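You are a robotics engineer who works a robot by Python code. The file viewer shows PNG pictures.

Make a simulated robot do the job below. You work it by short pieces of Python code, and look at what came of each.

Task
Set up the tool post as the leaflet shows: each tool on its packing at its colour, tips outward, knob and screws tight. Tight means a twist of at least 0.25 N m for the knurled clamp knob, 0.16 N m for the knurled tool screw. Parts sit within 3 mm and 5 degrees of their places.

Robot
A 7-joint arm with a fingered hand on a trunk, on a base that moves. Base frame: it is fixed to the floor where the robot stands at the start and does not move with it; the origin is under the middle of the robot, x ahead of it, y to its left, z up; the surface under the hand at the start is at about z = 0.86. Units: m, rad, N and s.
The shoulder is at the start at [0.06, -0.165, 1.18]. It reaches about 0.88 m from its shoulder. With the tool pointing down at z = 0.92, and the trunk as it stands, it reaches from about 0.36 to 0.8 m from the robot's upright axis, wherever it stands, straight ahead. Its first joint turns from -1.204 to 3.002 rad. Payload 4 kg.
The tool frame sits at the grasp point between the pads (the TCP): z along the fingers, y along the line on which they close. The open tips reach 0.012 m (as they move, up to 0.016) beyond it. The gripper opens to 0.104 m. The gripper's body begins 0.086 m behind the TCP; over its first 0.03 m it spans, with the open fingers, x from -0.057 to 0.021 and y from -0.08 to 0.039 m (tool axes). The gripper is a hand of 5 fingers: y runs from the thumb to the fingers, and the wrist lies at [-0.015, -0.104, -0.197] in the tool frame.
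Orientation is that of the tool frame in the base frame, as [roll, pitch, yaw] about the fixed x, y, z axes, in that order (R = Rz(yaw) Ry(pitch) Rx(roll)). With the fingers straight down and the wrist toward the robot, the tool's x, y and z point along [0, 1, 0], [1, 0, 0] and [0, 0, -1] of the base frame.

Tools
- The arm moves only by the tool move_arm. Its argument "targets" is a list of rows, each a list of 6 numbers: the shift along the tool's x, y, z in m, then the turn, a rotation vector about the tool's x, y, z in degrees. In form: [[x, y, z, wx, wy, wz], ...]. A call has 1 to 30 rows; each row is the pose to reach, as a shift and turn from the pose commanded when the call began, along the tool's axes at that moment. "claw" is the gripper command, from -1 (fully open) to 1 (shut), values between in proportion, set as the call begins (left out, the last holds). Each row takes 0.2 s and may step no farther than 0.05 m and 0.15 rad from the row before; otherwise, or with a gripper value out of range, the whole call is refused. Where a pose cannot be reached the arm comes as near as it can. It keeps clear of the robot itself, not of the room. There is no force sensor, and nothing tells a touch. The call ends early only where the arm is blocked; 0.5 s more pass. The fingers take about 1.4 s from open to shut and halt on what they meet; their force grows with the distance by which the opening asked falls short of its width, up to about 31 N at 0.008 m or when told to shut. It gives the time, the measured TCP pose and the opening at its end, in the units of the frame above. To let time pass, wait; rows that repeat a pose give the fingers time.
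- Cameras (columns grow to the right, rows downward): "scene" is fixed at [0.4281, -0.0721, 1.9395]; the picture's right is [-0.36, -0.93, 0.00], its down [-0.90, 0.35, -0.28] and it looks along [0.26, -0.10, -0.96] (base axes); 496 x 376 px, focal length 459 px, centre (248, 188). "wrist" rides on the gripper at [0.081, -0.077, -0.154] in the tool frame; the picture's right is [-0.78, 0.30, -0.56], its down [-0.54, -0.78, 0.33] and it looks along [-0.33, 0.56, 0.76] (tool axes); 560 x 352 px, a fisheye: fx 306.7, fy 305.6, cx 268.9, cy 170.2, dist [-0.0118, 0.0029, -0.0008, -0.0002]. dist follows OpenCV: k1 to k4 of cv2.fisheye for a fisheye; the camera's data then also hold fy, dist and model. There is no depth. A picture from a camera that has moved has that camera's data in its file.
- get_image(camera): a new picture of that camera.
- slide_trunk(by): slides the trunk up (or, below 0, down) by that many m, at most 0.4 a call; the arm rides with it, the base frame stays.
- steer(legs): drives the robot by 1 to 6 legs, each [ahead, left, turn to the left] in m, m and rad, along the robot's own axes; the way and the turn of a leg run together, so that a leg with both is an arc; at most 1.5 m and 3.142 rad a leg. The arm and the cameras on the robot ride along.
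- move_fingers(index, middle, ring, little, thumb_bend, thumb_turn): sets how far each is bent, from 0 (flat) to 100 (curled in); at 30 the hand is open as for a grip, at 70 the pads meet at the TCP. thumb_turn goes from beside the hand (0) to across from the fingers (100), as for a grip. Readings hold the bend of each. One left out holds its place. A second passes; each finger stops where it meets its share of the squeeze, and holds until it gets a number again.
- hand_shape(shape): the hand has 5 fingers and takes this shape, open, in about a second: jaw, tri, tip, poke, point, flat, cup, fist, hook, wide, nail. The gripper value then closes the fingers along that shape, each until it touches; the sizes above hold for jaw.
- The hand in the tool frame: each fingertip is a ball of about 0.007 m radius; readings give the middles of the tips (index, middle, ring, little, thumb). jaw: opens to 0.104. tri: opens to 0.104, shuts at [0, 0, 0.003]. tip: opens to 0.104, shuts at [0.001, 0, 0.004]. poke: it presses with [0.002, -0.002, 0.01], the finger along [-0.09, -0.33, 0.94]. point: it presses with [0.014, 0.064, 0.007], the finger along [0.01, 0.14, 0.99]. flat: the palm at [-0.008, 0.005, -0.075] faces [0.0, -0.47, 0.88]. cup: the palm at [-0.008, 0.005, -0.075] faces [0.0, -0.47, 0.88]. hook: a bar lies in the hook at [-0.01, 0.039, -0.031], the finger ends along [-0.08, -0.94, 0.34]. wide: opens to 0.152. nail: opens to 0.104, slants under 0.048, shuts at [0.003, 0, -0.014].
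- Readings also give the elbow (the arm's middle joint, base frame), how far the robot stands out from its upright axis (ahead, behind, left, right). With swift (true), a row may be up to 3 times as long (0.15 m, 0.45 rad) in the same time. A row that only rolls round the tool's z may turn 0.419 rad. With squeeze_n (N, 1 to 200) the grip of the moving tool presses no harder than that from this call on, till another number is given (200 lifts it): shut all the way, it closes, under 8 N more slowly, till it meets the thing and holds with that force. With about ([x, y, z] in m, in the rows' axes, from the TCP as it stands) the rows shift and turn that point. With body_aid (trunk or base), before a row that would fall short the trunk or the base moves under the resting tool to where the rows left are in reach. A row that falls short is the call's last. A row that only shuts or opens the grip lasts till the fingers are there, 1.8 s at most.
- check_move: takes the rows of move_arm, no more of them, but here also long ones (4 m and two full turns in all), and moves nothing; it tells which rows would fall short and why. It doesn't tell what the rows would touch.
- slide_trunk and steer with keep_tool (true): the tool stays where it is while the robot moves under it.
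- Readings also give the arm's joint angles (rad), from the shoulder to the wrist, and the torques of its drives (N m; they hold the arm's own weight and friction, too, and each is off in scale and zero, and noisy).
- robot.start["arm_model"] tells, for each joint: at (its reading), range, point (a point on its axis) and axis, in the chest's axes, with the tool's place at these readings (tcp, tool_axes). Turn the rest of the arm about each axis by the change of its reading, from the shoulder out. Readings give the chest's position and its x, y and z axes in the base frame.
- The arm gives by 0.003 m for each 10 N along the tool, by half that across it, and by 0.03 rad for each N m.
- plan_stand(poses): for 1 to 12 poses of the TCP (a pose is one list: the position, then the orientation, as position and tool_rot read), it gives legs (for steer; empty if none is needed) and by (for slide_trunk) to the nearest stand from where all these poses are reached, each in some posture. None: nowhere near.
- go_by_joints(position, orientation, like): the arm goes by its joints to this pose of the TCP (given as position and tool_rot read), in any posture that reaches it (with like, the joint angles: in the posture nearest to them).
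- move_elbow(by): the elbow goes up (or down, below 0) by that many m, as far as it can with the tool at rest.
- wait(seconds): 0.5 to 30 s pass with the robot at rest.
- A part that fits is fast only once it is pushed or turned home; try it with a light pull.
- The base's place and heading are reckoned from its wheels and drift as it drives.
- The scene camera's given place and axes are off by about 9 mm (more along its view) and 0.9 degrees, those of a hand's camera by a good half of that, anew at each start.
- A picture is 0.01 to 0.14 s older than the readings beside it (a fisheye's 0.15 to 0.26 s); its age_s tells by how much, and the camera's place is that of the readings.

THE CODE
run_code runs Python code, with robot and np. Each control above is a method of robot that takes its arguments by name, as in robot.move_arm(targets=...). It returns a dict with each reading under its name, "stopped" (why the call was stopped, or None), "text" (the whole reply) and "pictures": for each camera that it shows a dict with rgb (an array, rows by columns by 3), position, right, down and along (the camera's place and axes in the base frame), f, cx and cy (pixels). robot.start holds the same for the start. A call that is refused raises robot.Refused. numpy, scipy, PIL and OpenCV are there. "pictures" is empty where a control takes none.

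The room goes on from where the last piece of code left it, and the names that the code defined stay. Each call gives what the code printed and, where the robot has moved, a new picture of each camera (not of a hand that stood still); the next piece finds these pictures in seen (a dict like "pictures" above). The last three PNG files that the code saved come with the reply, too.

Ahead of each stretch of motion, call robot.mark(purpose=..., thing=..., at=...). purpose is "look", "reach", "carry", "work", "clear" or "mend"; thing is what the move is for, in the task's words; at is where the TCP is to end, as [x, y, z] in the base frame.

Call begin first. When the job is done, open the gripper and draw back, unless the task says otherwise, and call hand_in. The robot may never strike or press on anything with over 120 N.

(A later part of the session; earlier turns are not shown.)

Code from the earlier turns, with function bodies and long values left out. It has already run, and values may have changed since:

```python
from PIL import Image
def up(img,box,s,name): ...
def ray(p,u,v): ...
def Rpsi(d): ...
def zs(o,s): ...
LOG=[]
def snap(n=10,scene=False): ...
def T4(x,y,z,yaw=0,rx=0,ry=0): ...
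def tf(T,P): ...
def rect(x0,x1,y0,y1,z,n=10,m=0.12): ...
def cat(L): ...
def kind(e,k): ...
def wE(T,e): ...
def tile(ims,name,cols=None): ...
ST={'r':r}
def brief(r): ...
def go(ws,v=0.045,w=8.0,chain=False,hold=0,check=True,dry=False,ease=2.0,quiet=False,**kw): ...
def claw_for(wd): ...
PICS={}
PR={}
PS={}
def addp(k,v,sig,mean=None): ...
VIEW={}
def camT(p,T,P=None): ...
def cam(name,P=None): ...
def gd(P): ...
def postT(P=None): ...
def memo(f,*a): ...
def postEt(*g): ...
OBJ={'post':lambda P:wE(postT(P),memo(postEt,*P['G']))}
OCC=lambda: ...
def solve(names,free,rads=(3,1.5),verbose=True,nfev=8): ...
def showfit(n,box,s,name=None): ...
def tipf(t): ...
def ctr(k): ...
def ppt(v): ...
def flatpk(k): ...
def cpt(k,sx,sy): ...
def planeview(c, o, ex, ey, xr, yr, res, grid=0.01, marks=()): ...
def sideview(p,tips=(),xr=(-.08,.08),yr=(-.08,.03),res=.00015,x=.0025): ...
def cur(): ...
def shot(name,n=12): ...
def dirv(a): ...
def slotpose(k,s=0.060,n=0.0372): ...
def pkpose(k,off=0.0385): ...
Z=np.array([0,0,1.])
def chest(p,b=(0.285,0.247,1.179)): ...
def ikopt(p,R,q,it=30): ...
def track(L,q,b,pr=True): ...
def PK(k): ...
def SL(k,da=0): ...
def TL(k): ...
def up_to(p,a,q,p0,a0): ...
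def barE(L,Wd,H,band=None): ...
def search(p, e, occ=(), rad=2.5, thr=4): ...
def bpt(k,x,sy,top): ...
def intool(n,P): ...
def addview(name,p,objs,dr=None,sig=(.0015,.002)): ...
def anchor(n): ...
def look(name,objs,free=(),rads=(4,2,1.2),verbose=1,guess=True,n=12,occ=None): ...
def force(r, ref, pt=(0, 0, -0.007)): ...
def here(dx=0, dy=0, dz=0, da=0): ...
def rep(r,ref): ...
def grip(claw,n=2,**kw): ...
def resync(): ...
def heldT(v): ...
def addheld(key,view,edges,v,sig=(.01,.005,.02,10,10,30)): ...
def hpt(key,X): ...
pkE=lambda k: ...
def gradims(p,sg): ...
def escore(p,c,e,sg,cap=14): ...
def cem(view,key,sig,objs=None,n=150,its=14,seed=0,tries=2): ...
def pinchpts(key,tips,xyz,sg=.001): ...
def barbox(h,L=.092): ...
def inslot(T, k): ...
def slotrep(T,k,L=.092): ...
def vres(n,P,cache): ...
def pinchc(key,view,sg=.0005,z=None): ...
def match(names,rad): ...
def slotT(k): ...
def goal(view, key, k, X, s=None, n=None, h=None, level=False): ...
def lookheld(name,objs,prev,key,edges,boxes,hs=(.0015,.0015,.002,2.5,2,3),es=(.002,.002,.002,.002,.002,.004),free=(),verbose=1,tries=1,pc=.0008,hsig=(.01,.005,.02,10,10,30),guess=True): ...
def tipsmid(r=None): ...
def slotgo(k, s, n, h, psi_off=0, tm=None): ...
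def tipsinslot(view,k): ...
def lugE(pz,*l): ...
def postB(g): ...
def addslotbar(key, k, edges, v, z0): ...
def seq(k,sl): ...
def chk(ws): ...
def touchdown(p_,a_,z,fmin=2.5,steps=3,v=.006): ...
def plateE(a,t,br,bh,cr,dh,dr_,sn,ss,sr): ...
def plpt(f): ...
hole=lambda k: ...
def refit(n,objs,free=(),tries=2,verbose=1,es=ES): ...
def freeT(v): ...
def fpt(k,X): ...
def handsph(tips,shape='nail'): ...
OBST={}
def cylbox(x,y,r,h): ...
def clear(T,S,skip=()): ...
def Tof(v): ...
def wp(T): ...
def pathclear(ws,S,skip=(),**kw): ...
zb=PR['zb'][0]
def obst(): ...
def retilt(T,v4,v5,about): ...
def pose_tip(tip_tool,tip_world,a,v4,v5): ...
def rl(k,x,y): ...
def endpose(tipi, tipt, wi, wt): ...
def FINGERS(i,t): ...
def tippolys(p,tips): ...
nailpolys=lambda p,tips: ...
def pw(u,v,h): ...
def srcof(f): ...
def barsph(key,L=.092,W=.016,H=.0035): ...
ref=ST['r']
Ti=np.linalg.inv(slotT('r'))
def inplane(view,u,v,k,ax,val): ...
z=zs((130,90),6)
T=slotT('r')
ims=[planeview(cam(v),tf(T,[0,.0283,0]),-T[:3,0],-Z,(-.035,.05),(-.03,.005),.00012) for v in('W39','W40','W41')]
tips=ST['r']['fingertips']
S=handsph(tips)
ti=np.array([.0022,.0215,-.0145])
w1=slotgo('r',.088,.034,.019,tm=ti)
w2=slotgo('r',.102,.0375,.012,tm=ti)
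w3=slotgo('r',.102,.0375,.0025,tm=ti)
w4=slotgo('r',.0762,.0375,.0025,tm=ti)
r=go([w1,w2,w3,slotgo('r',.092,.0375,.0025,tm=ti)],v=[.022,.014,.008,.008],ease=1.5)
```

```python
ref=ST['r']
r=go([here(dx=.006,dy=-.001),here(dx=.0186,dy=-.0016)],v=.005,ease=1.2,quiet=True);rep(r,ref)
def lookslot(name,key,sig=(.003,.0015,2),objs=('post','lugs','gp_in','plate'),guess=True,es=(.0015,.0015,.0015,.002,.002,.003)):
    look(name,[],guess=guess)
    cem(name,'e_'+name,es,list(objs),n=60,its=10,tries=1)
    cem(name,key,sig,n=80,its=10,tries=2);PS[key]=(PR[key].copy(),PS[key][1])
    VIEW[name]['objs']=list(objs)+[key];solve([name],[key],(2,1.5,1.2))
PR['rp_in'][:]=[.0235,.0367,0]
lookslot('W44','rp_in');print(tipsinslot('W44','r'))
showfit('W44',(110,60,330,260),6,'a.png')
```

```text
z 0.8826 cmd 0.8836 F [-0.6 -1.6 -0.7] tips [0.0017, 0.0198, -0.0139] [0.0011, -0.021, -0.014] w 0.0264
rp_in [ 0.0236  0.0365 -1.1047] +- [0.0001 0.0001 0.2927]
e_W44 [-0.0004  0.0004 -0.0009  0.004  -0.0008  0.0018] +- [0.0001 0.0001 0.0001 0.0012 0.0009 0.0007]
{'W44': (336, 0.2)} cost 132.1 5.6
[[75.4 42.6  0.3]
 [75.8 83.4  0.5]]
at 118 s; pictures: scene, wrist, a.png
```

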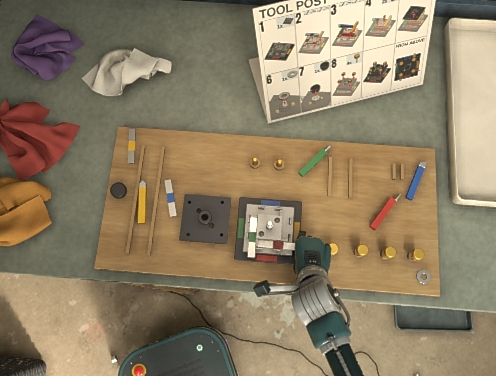

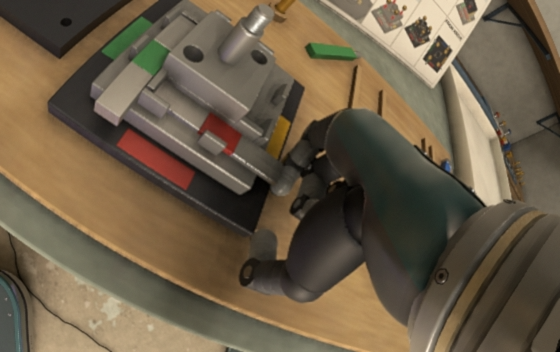

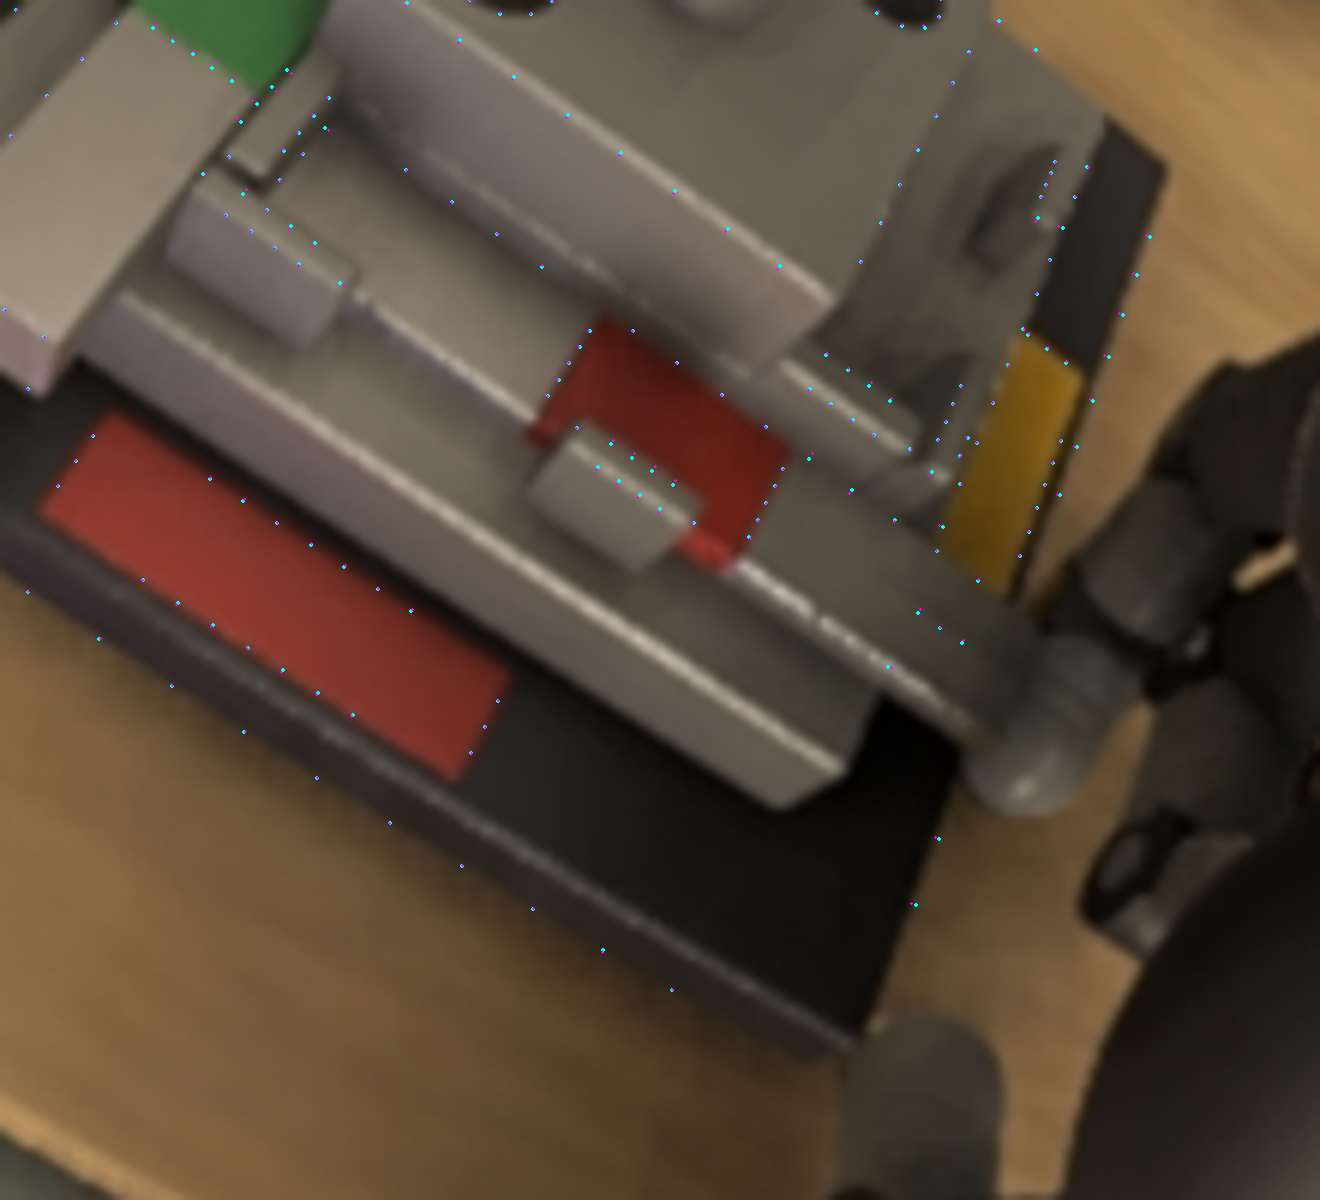

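```python
S6=snap(30,True);addview('S6',S6,[])
c=cam('S6')
def poview(c,u0,u1,v0,v1,h,res=.00025,grid=.01):
    T=postT();return planeview(c,tf(T,[0,0,h]),-T[:3,1],-T[:3,0],(-v1,-v0),(-u1,-u0),res,grid)
poview(c,-.07,.25,.07,.43,.006).save('a.png')
print(tf(np.linalg.inv(postT()),np.r_[PR['yp'][:2],zb]),tf(np.linalg.inv(postT()),np.r_[PR['bp'][:2],zb]))
print({k:(v['p'].get('tcp',np.zeros(3)).round(3).tolist(),v['objs']) for k,v in VIEW.items() if 'yp' in v['objs'] or 'bp' in v['objs']})
```

```text
[0.1892 0.3578 0.    ] [0.0617 0.2428 0.    ]
{'S0': ([0.0, 0.0, 0.0], ['post', 'rp', 'yp', 'gp', 'bp', 'plate', 'railA', 'railB']), 'W1': ([0.646, -0.124, 1.15], ['post', 'rp', 'yp', 'gp', 'bp', 'plate']), 'W2': ([0.886, -0.114, 0.902], ['rp2', 'yp', 'gp', 'bp']), 'S2': ([0.0, 0.0, 0.0], ['rp2', 'yp', 'bp']), 'W3': ([0.662, -0.2, 1.002], ['post', 'yp', 'bp', 'lugs', 'plate']), 'W4': ([0.836, -0.17, 0.884], ['gp', 'rp2', 'bp', 'plate']), 'W19': ([0.826, -0.116, 0.871], ['bp', 'plate', 'rp3']), 'W20': ([0.797, -0.099, 0.879], ['rp3', 'plate', 'bp']), 'W21': ([0.795, -0.1, 0.89], ['bp', 'plate', 'h21']), 'W22': ([0.796, -0.1, 0.904], ['bp', 'plate', 'h22'])}
at 118 s; pictures: a.png
```

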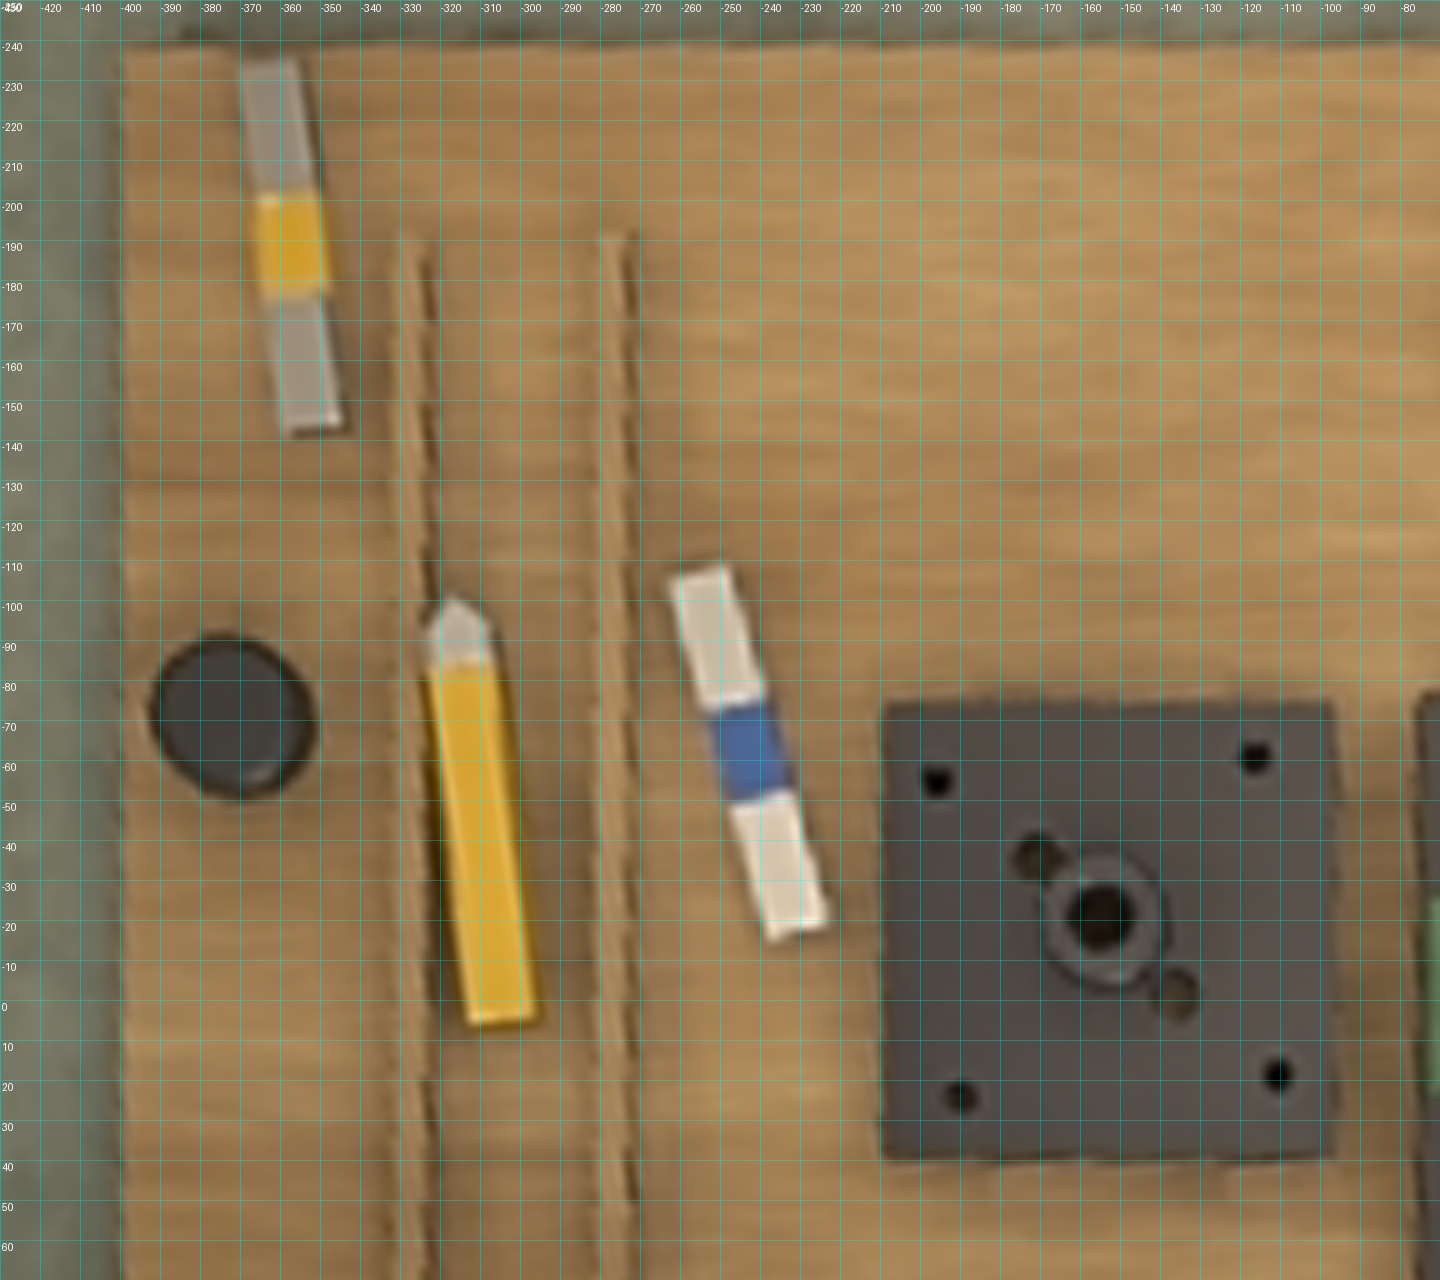

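```python
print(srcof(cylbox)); print(OBST['s1'],OBST['railA'])
OBST['railL']=(postT(),[(-.10,.1915,.324,.3315,0,.0072)]);OBST['railR']=(postT(),[(-.10,.1915,.274,.2815,0,.0072)])
OBST['knob']=(T4(.826,.128,zb),[(-.019,.019,-.019,.019,0,.024)])
OBST['yt']=(postT()@T4(.046,.311,0,6.5),[(-.052,.054,-.008,.008,0,.015)])
S=handsph(ST['r']['fingertips'])
def pinchpose(cen,a,delta=0,dyaw=0,tm=(.0027,-.001)):
    # cen: middle of the bar, a: direction of the bar's front; the pinch lies delta toward the front
    ps=a+90+dyaw;p=np.r_[cen[:2],0]+delta*dirv(a)-Rpsi(ps)@np.r_[tm,0];return p,ps
for d,dy in((0,0),(.002,7),(.003,7),(.004,7),(.002,10),(.001,12),(.007,0)):
    p,a=pinchpose(PR['yp'],PR['yp'][2],d,dy);print(d,dy,[(round(x[0]*1000,1),)+x[1:] for x in clear(Tof((p+Z*(zb-.0063),a)),S)[:3]])
p,a=pinchpose(PR['yp'],PR['yp'][2],.002,9)
anchor('W44')
ws=[here(dx=-.006,dz=.002),here(dx=-.008,dz=.04),(np.r_[pw(0,-50,0)[:2],zb+.115],-8),(np.r_[pw(150,290,0)[:2],zb+.075],70),(p+Z*(zb+.018),a)]
pathclear(ws,S);go(ws,v=[.012,.03,.048,.048,.03],dry=True)
```

```text
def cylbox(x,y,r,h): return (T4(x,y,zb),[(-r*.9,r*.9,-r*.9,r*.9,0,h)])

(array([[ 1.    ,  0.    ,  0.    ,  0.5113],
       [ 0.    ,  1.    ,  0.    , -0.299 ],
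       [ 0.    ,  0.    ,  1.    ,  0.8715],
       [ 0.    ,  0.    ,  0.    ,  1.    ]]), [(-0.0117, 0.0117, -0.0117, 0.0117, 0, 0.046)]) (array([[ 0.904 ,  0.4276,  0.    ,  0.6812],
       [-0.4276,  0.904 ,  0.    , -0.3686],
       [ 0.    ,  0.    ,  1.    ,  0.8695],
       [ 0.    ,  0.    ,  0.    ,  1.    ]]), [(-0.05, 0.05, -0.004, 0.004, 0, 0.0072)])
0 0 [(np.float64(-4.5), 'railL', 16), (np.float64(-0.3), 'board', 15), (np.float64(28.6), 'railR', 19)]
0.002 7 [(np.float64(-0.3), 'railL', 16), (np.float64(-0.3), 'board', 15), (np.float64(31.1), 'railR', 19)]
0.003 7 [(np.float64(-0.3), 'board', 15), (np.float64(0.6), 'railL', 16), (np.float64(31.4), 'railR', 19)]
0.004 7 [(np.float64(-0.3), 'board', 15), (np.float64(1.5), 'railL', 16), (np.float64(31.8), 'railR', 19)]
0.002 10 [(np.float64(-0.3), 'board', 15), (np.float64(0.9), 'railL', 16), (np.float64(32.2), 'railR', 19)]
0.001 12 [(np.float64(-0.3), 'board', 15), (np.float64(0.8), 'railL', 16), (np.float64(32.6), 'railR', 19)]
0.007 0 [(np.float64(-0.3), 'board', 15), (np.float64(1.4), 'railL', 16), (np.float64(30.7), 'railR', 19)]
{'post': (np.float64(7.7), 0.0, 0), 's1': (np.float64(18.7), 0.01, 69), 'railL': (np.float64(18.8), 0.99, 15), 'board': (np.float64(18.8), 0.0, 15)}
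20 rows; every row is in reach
at 118 s; pictures: scene, wrist
```

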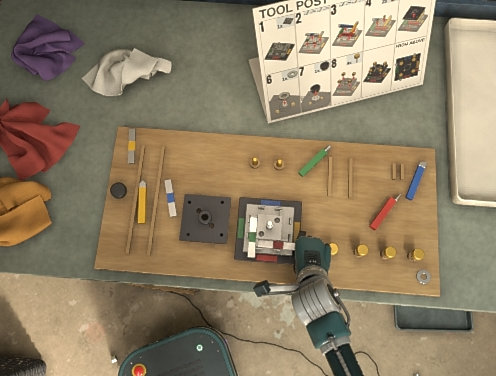

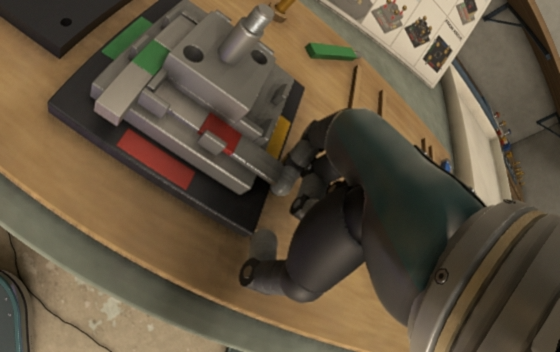

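```python
robot.mark(purpose='reach',thing='yellow packing',at=(p+Z*(zb-.007)).round(4).tolist())
r=go(ws,v=[.012,.03,.048,.048,.03])
look('W45',[],guess=False)
up(PICS['W45']['rgb'],(0,0,560,352),3,'a.png')
```

```text
t 122.6 pose [0.9402, 0.0649, 0.8862, 79.9963, -0.1485, 0.2292] w 0.0264 stopped None | err mm [ 4.4 -0.2 -1.3] [-0.19 -0.15  0.23]
   q [1.375, 0.635, -1.484, 0.909, 2.086, -1.213, -1.283] tau [24.08, -0.11, 6.07, 2.23, 0.57, 0.29, -0.15] tips [0.0017, 0.0198, -0.0139] [0.0011, -0.021, -0.014] chest z 1.1815
at 123 s; pictures: scene, wrist, a.png
```

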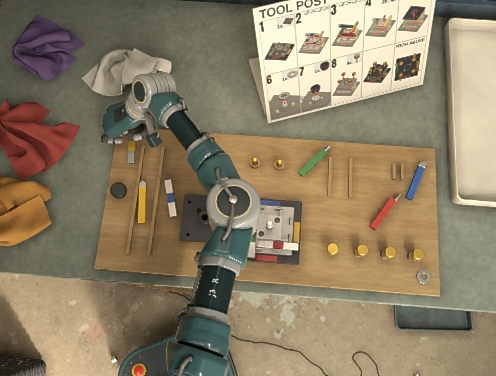

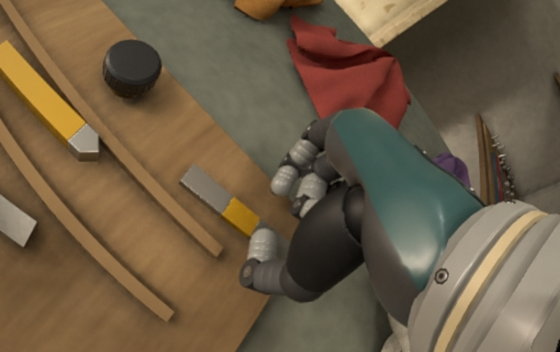

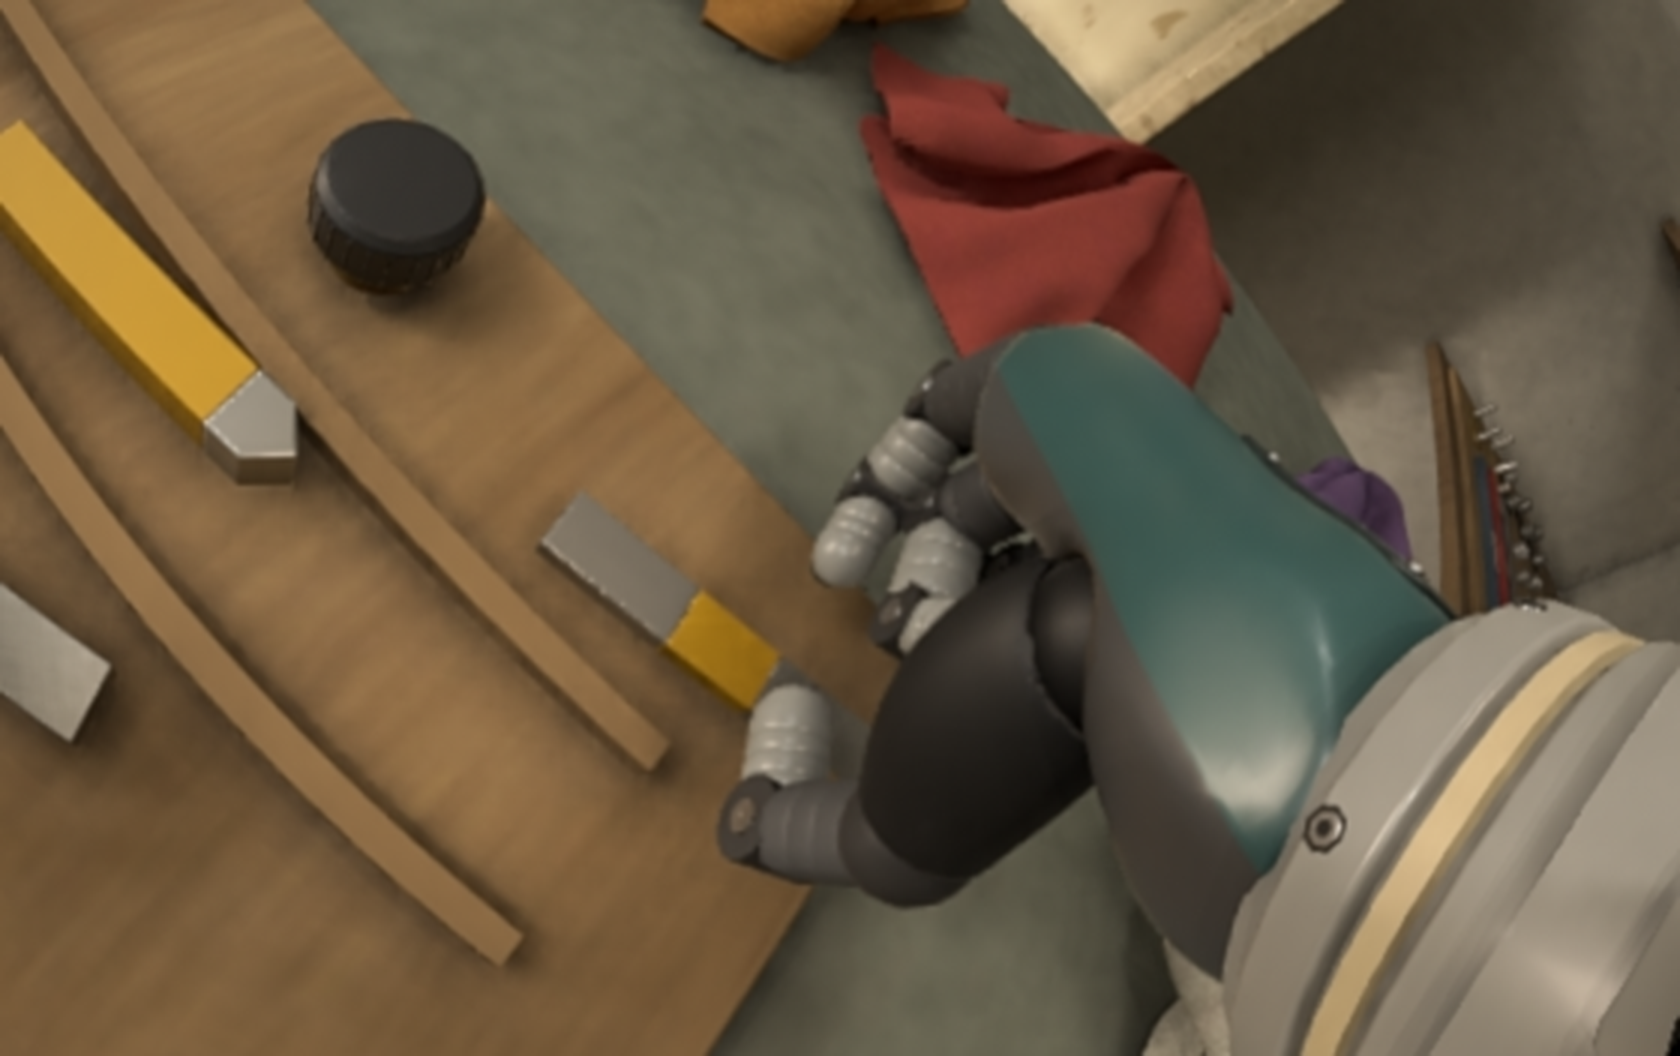

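```python
addp('yp2',PR['yp'],[.006,.006,3]);OBJ['yp2']=flatpk('yp2')
addp('LR',[.1915,.3278,.2778,.0075,.0072],[.003,.003,.003,.001,.001])
def lrE(u1,va,vb,w,h): return cat([x for v_ in(va,vb) for x in(kind(rect(-.1,u1,v_-w/2,v_+w/2,h,(30,2,30,2),.03),1),kind(rect(-.1,u1,v_-w/2,v_+w/2,h,(30,2,30,2),.03),4),kind(rect(-.1,u1,v_-w/2,v_+w/2,0,(30,2,30,2),.03),5))])
OBJ['LR']=lambda P:wE(postT(P),memo(lrE,*P['LR']))
print(cem('W45','e_W45',(.003,.003,.002,.002,.002,.003),['yp2','bp','LR'],n=80,its=12,tries=2))
print(cem('W45','yp2',(.002,.002,1.5),n=80,its=10,tries=1))
VIEW['W45']['objs']=['yp2','bp','LR'];solve(['W45'],['yp2','LR'],(2.5,2,1.2))
print('packing',(intool('W45',np.r_[PR['yp2'][:2],zb])*1000).round(1),'rail end',(intool('W45',tf(postT(),[[PR['LR'][0],PR['LR'][1]+s*.00375,.0072] for s in(1,-1)]))*1000).round(1))
showfit('W45',(0,30,320,340),4,'a.png')
```

```text
(np.float64(121.7058427559237), array([ 0.0032,  0.0017, -0.0025, -0.0002, -0.0001, -0.0008]))
(np.float64(29.203425260108016), array([  0.9311,   0.0656, -17.9769]))
yp2 [  0.9292   0.0655 -18.3964] +- [0.0013 0.0004 0.2735]
LR [0.1898 0.327  0.2767 0.0077 0.0074] +- [0.0013 0.0005 0.0004 0.0001 0.0003]
e_W45 [ 0.001   0.0017 -0.0022 -0.     -0.0002 -0.0007] +- [0.0013 0.0003 0.0008 0.002  0.0018 0.0008]
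{'W45': (129, 0.1)} cost 17.8 4.8
packing [10.  -1.5 15.8] rail end [[ 14.7 -27.7   8.5]
 [ 16.6 -34.9   8.4]]
at 123 s; pictures: a.png
```

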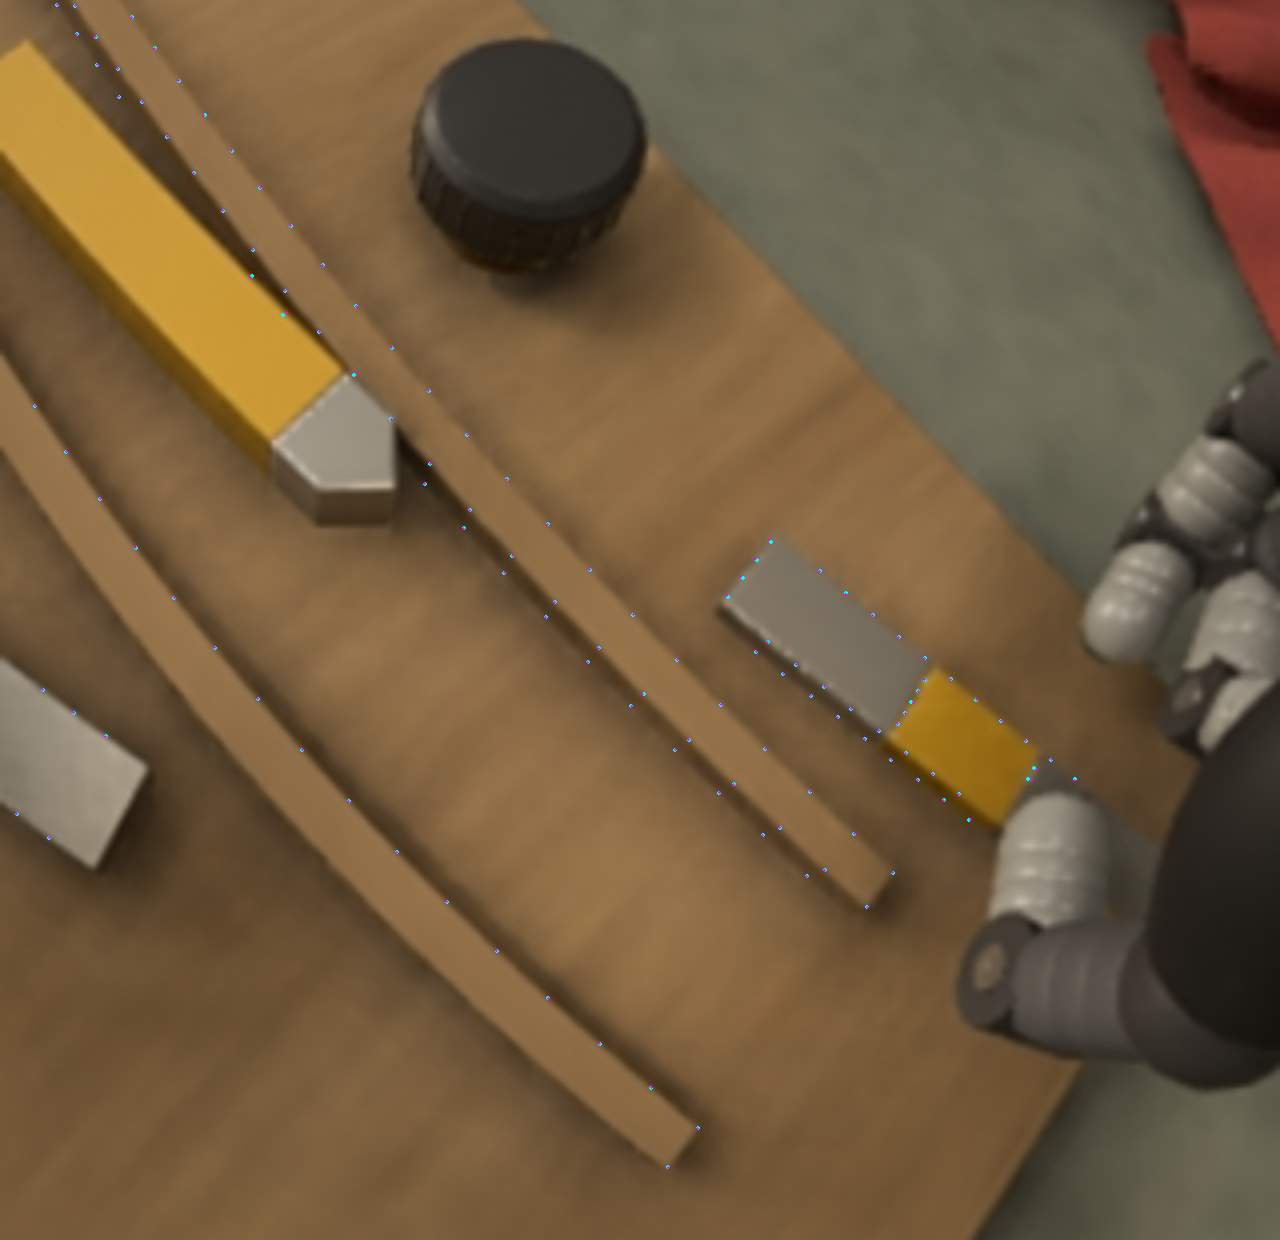

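```python
OBST['railL']=(postT(),[(-.10,.1898,.3232,.3308,0,.0074)]);OBST['railR']=(postT(),[(-.10,.1898,.2729,.2805,0,.0074)])
anchor('W45')
p,a=pinchpose(PR['yp2'],PR['yp2'][2],.0025,10,tm=(.0022,-.0008))
print([(round(x[0]*1000,1),)+x[1:] for x in clear(Tof((p+Z*(zb-.0058),a)),S)[:3]])
ref=ST['r']
r=go([(p+Z*(zb+.004),a),(p+Z*(zb-.0068),a)],v=[.009,.005],ease=1.5,quiet=True);rep(r,ref)
look('W46',[],guess=True);cem('W46','e_W46',(.002,.002,.002,.002,.002,.002),['yp2','bp','LR'],n=70,its=10,tries=1);VIEW['W46']['objs']=['yp2','bp','LR'];solve(['W46'],[],(2,1.2))
print('packing',(intool('W46',np.r_[PR['yp2'][:2],zb])*1000).round(1),'rail end',(intool('W46',tf(postT(),[[PR['LR'][0],PR['LR'][1]+s*.00375,.0072] for s in(1,-1)]))*1000).round(1))
showfit('W46',(150,130,330,310),6,'a.png')
```

```text
[(np.float64(0.2), 'board', 15), (np.float64(1.1), 'railL', 16), (np.float64(32.7), 'railR', 19)]
z 0.8642 cmd 0.8627 F [-0.4  0.3  5.9] tips [0.003, 0.0196, -0.0148] [0.0011, -0.021, -0.014] w 0.0272
e_W46 [ 0.0005  0.0012 -0.001   0.0004 -0.      0.0006] +- [0.0001 0.0001 0.0002 0.0019 0.0016 0.0008]
{'W46': (113, 0.1)} cost 15.5 1.4
packing [ 4.7 -2.6 -6.8] rail end [[ 10.2 -28.7 -14. ]
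 [ 12.4 -35.9 -14. ]]
at 124 s; pictures: scene, wrist, a.png
```

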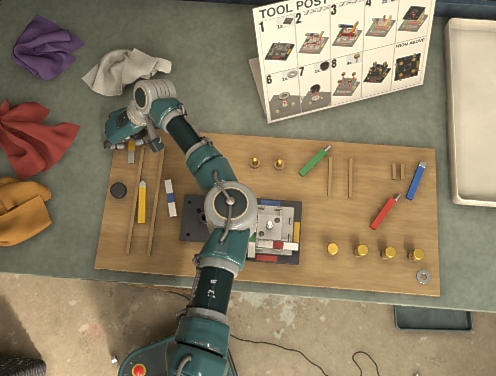

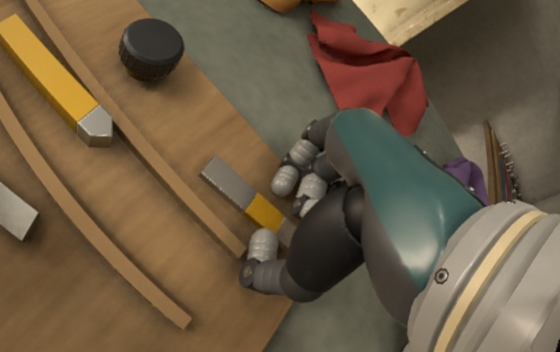

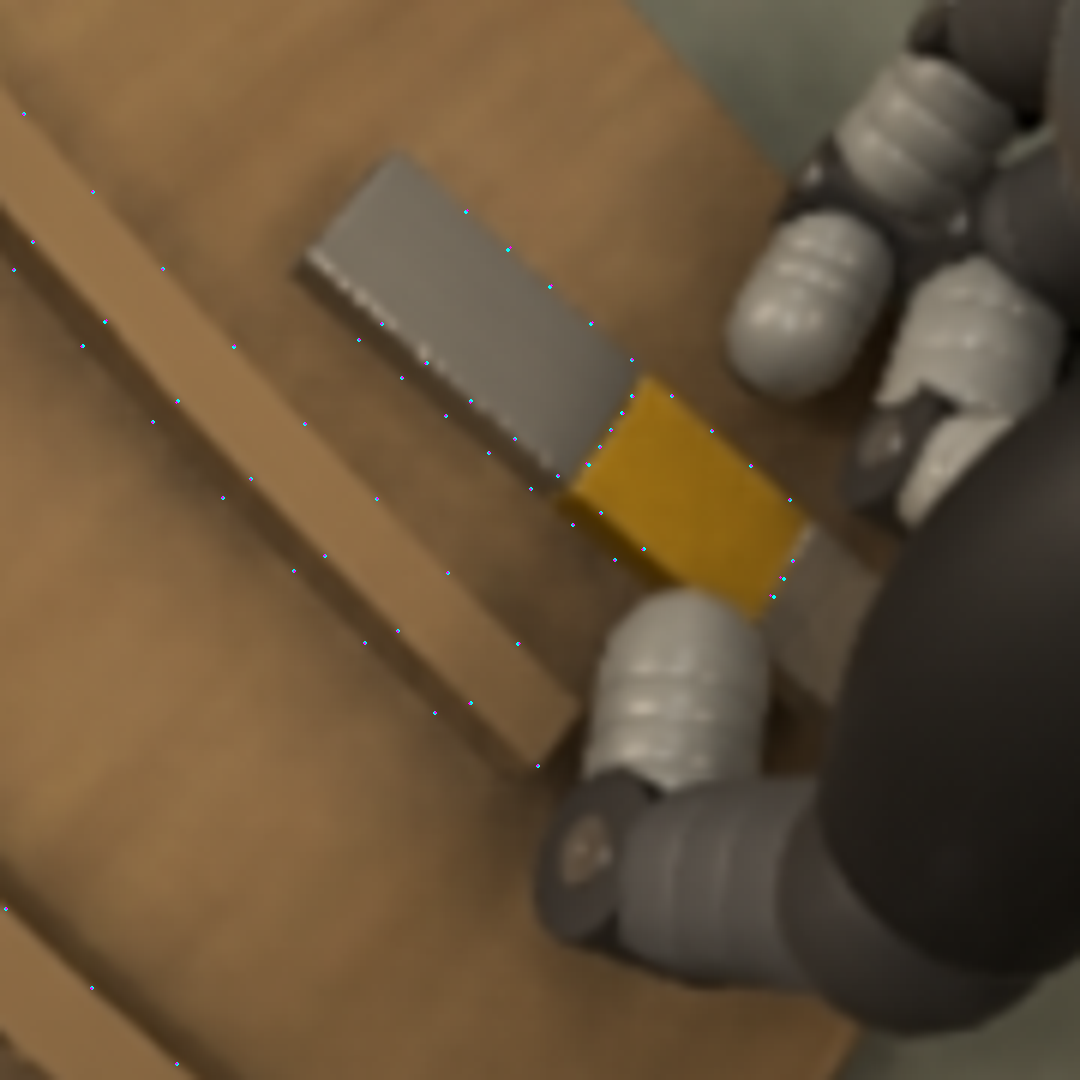

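```python
r=grip(1,4,squeeze_n=7);rep(r,ref)
look('W47',[],guess=True)
robot.mark(purpose='carry',thing='yellow packing',at=list(slotpose('y',.041)[0][:2].round(4))+[round(zb+.035,4)])
r=go([here(dz=.026)],v=.008,ease=1.0,quiet=True);rep(r,ref)
lookheld('W48',['bp','LR'],[.0047,-.001,-.005,3,0,-15],'h48',pkE('yp'),barbox(.0055),hs=(.0015,.0015,.002,4,3,7),es=(.002,.002,.002,.002,.002,.002),tries=2,guess=True)
tile([Image.fromarray(PICS[k]['rgb']).crop((170,120,350,300)).resize((810,810),Image.LANCZOS) for k in('W47','W48')],'a.png')
```

```text
t 125.5 pose [0.9355, 0.0668, 0.8641, 81.6581, 0.034, -0.1719] w 0.0144 stopped None | err mm [1.6 1.6 1.4] [ 0.05  0.03 -0.17]
   q [1.332, 0.618, -1.471, 0.887, 2.075, -1.204, -1.335] tau [19.18, 1.32, 3.75, 1.68, -0.2, -0.16, -0.18] tips [0.0035, 0.0126, -0.0153] [0.0022, -0.0151, -0.0166] chest z 1.1816
z 0.8641 cmd 0.8627 F [1.7 1.5 6.1] tips [0.0035, 0.0126, -0.0153] [0.0022, -0.0151, -0.0166] w 0.0144
z 0.8873 cmd 0.8887 F [ 0.5 -0.2 -0.8] tips [0.0033, 0.012, -0.0126] [0.0031, -0.0136, -0.0142] w 0.0102
h48 [  0.0042   0.0004  -0.0011   2.315   -5.5317 -21.5394] +- [0.0004 0.0007 0.0012 1.0327 4.513  1.8635]
e_W48 [-0.0004  0.0025 -0.0006  0.     -0.      0.0006] +- [0.0002 0.0001 0.0003 0.0019 0.0018 0.0008]
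{'W48': (116, 0.1)} cost 12.6 3.5
at 127 s; pictures: scene, wrist, a.png
```

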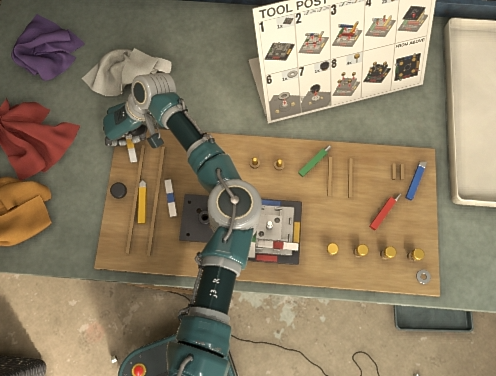

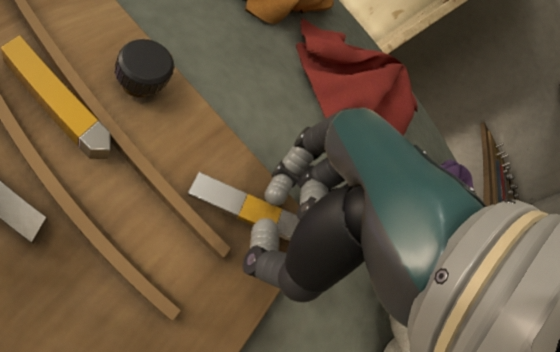

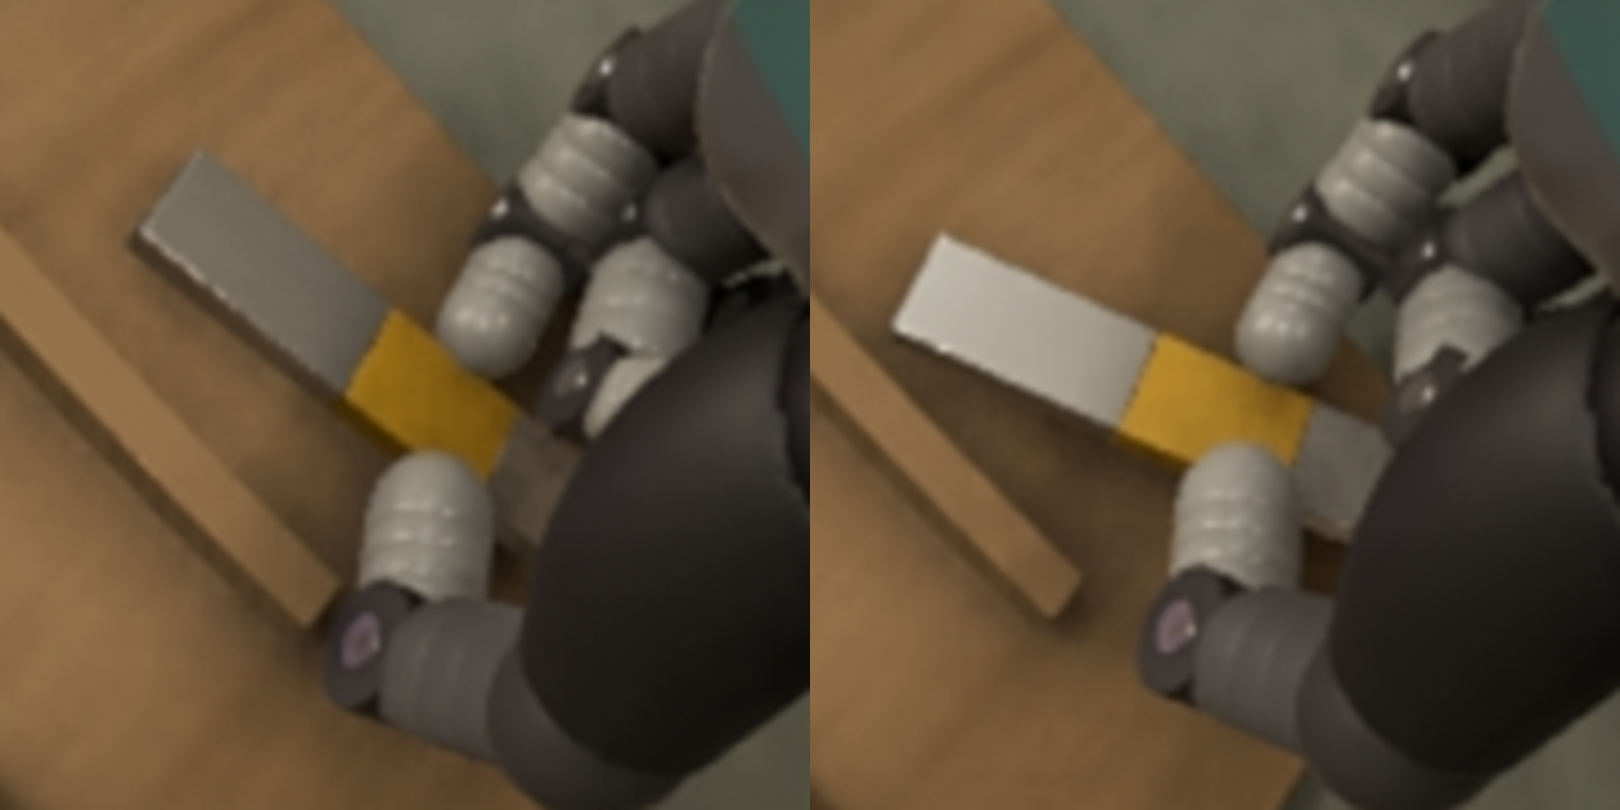

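```python
r=go([here(dz=.015)],v=.008,ease=1.0,hold=1,quiet=True);rep(r,ref)
lookheld('W49',['bp','LR'],'h48','h49',pkE('yp'),barbox(.0055),hs=(.001,.001,.0015,2,3,5),es=(.002,.002,.002,.002,.002,.002),tries=2,guess=True)
tile([Image.fromarray(PICS[k]['rgb']).crop((170,120,350,300)).resize((810,810),Image.LANCZOS) for k in('W48','W49')],'a.png')
```

```text
z 0.9053 cmd 0.9037 F [ 0.3 -0.4 -0.8] tips [0.0033, 0.012, -0.0126] [0.0031, -0.0136, -0.0142] w 0.0103
h49 [  0.0031  -0.0007  -0.0005  -1.2429  -0.86   -32.2642] +- [0.0005 0.0008 0.0014 1.1122 4.153  1.7296]
e_W49 [-0.0002 -0.     -0.0015  0.0001  0.0001  0.0015] +- [0.0002 0.0001 0.0004 0.002  0.0018 0.0008]
{'W49': (97, 0.09)} cost 7.4 2.1
at 128 s; pictures: scene, wrist, a.png
```

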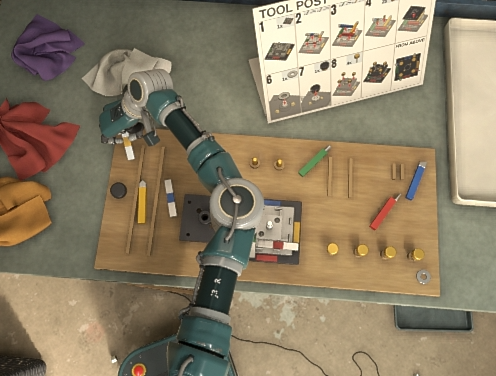

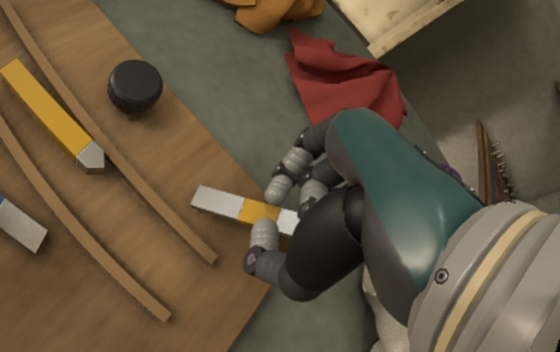

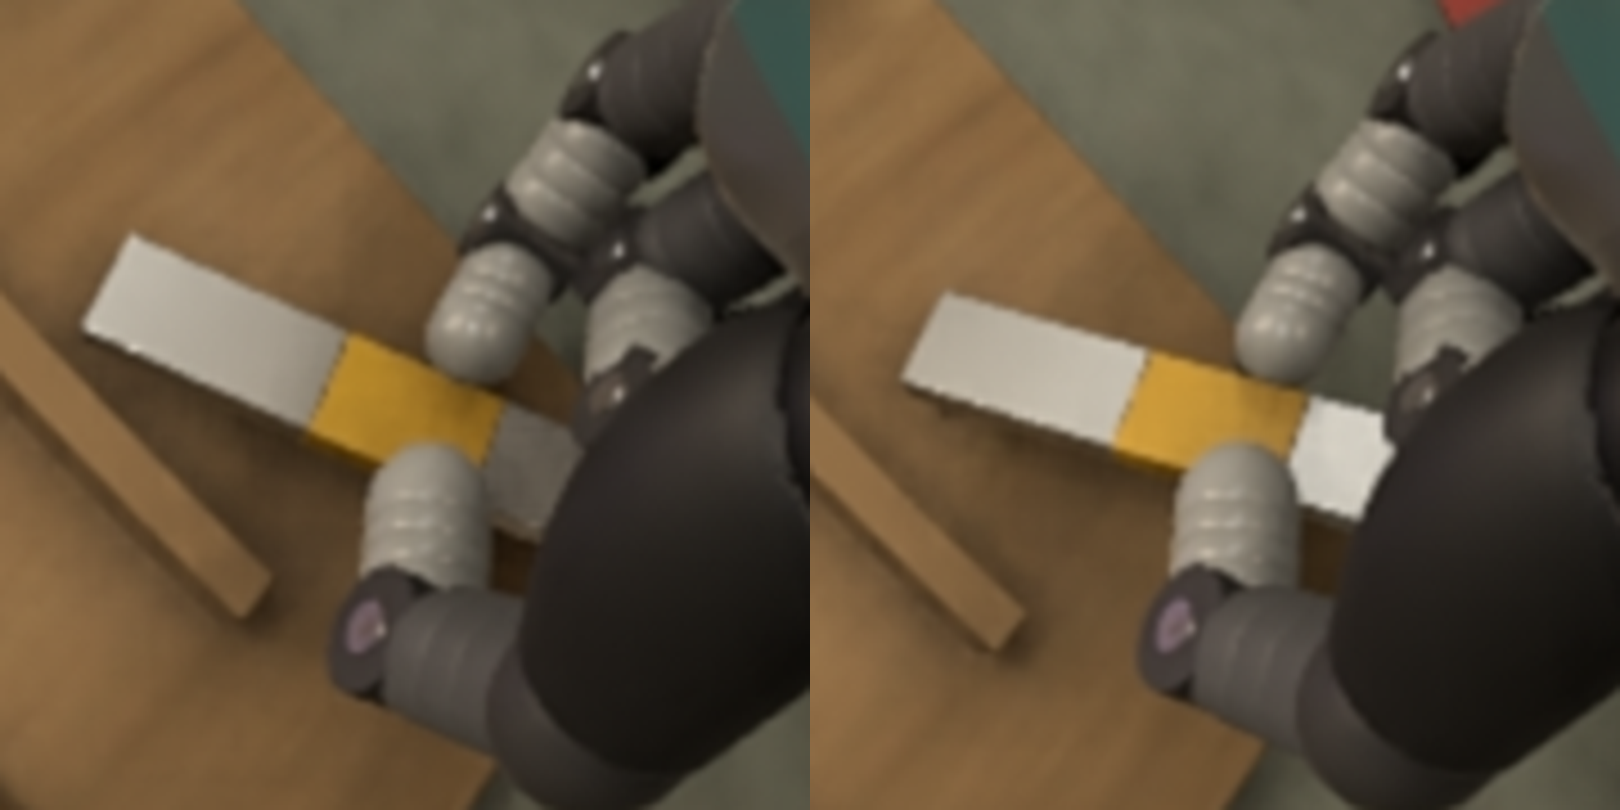

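```python
t0=ST['r']['t']
r=robot.wait(seconds=0.6);ST['r']=r;print(t0,r['t'],r['width'],r['fingertips'][0],r['fingertips'][4])
lookheld('W50',['bp','LR'],'h49','h50',pkE('yp'),barbox(.0055),hs=(.001,.001,.0015,2,3,5),es=None,tries=1,guess=True)
tile([Image.fromarray(PICS[k]['rgb']).crop((170,150,320,270)).resize((825,660),Image.LANCZOS) for k in('W49','W50')],'a.png')
print([(l['t'],l['width']) for l in LOG[-22:]])
```

```text
128.1 128.7 0.0103 [0.0033, 0.012, -0.0126] [0.0031, -0.0136, -0.0142]
h50 [  0.0028  -0.0006  -0.0009   2.6528  -2.509  -38.9071] +- [0.0006 0.0008 0.0015 0.929  3.2858 1.1074]
e_W50 [-0.      0.0003 -0.0007  0.0001  0.0001  0.0016] +- [0.0002 0.0001 0.0004 0.002  0.0018 0.0009]
{'W50': (93, 0.1)} cost 5.7 1.2
[(88.6, 0.0379), (92.0, 0.0001), (94.3, 0.0001), (98.1, 0.0001), (101.0, 0.0268), (102.3, 0.0263), (103.2, 0.0154), (104.1, 0.0137), (105.1, 0.0115), (106.2, 0.0117), (109.9, 0.0112), (110.6, 0.0108), (111.8, 0.0109), (112.2, 0.0113), (113.9, 0.0287), (116.0, 0.0263), (117.7, 0.0264), (122.6, 0.0264), (124.2, 0.0272), (125.5, 0.0144), (127.0, 0.0102), (128.1, 0.0103)]
at 129 s; pictures: scene, wrist, a.png
```

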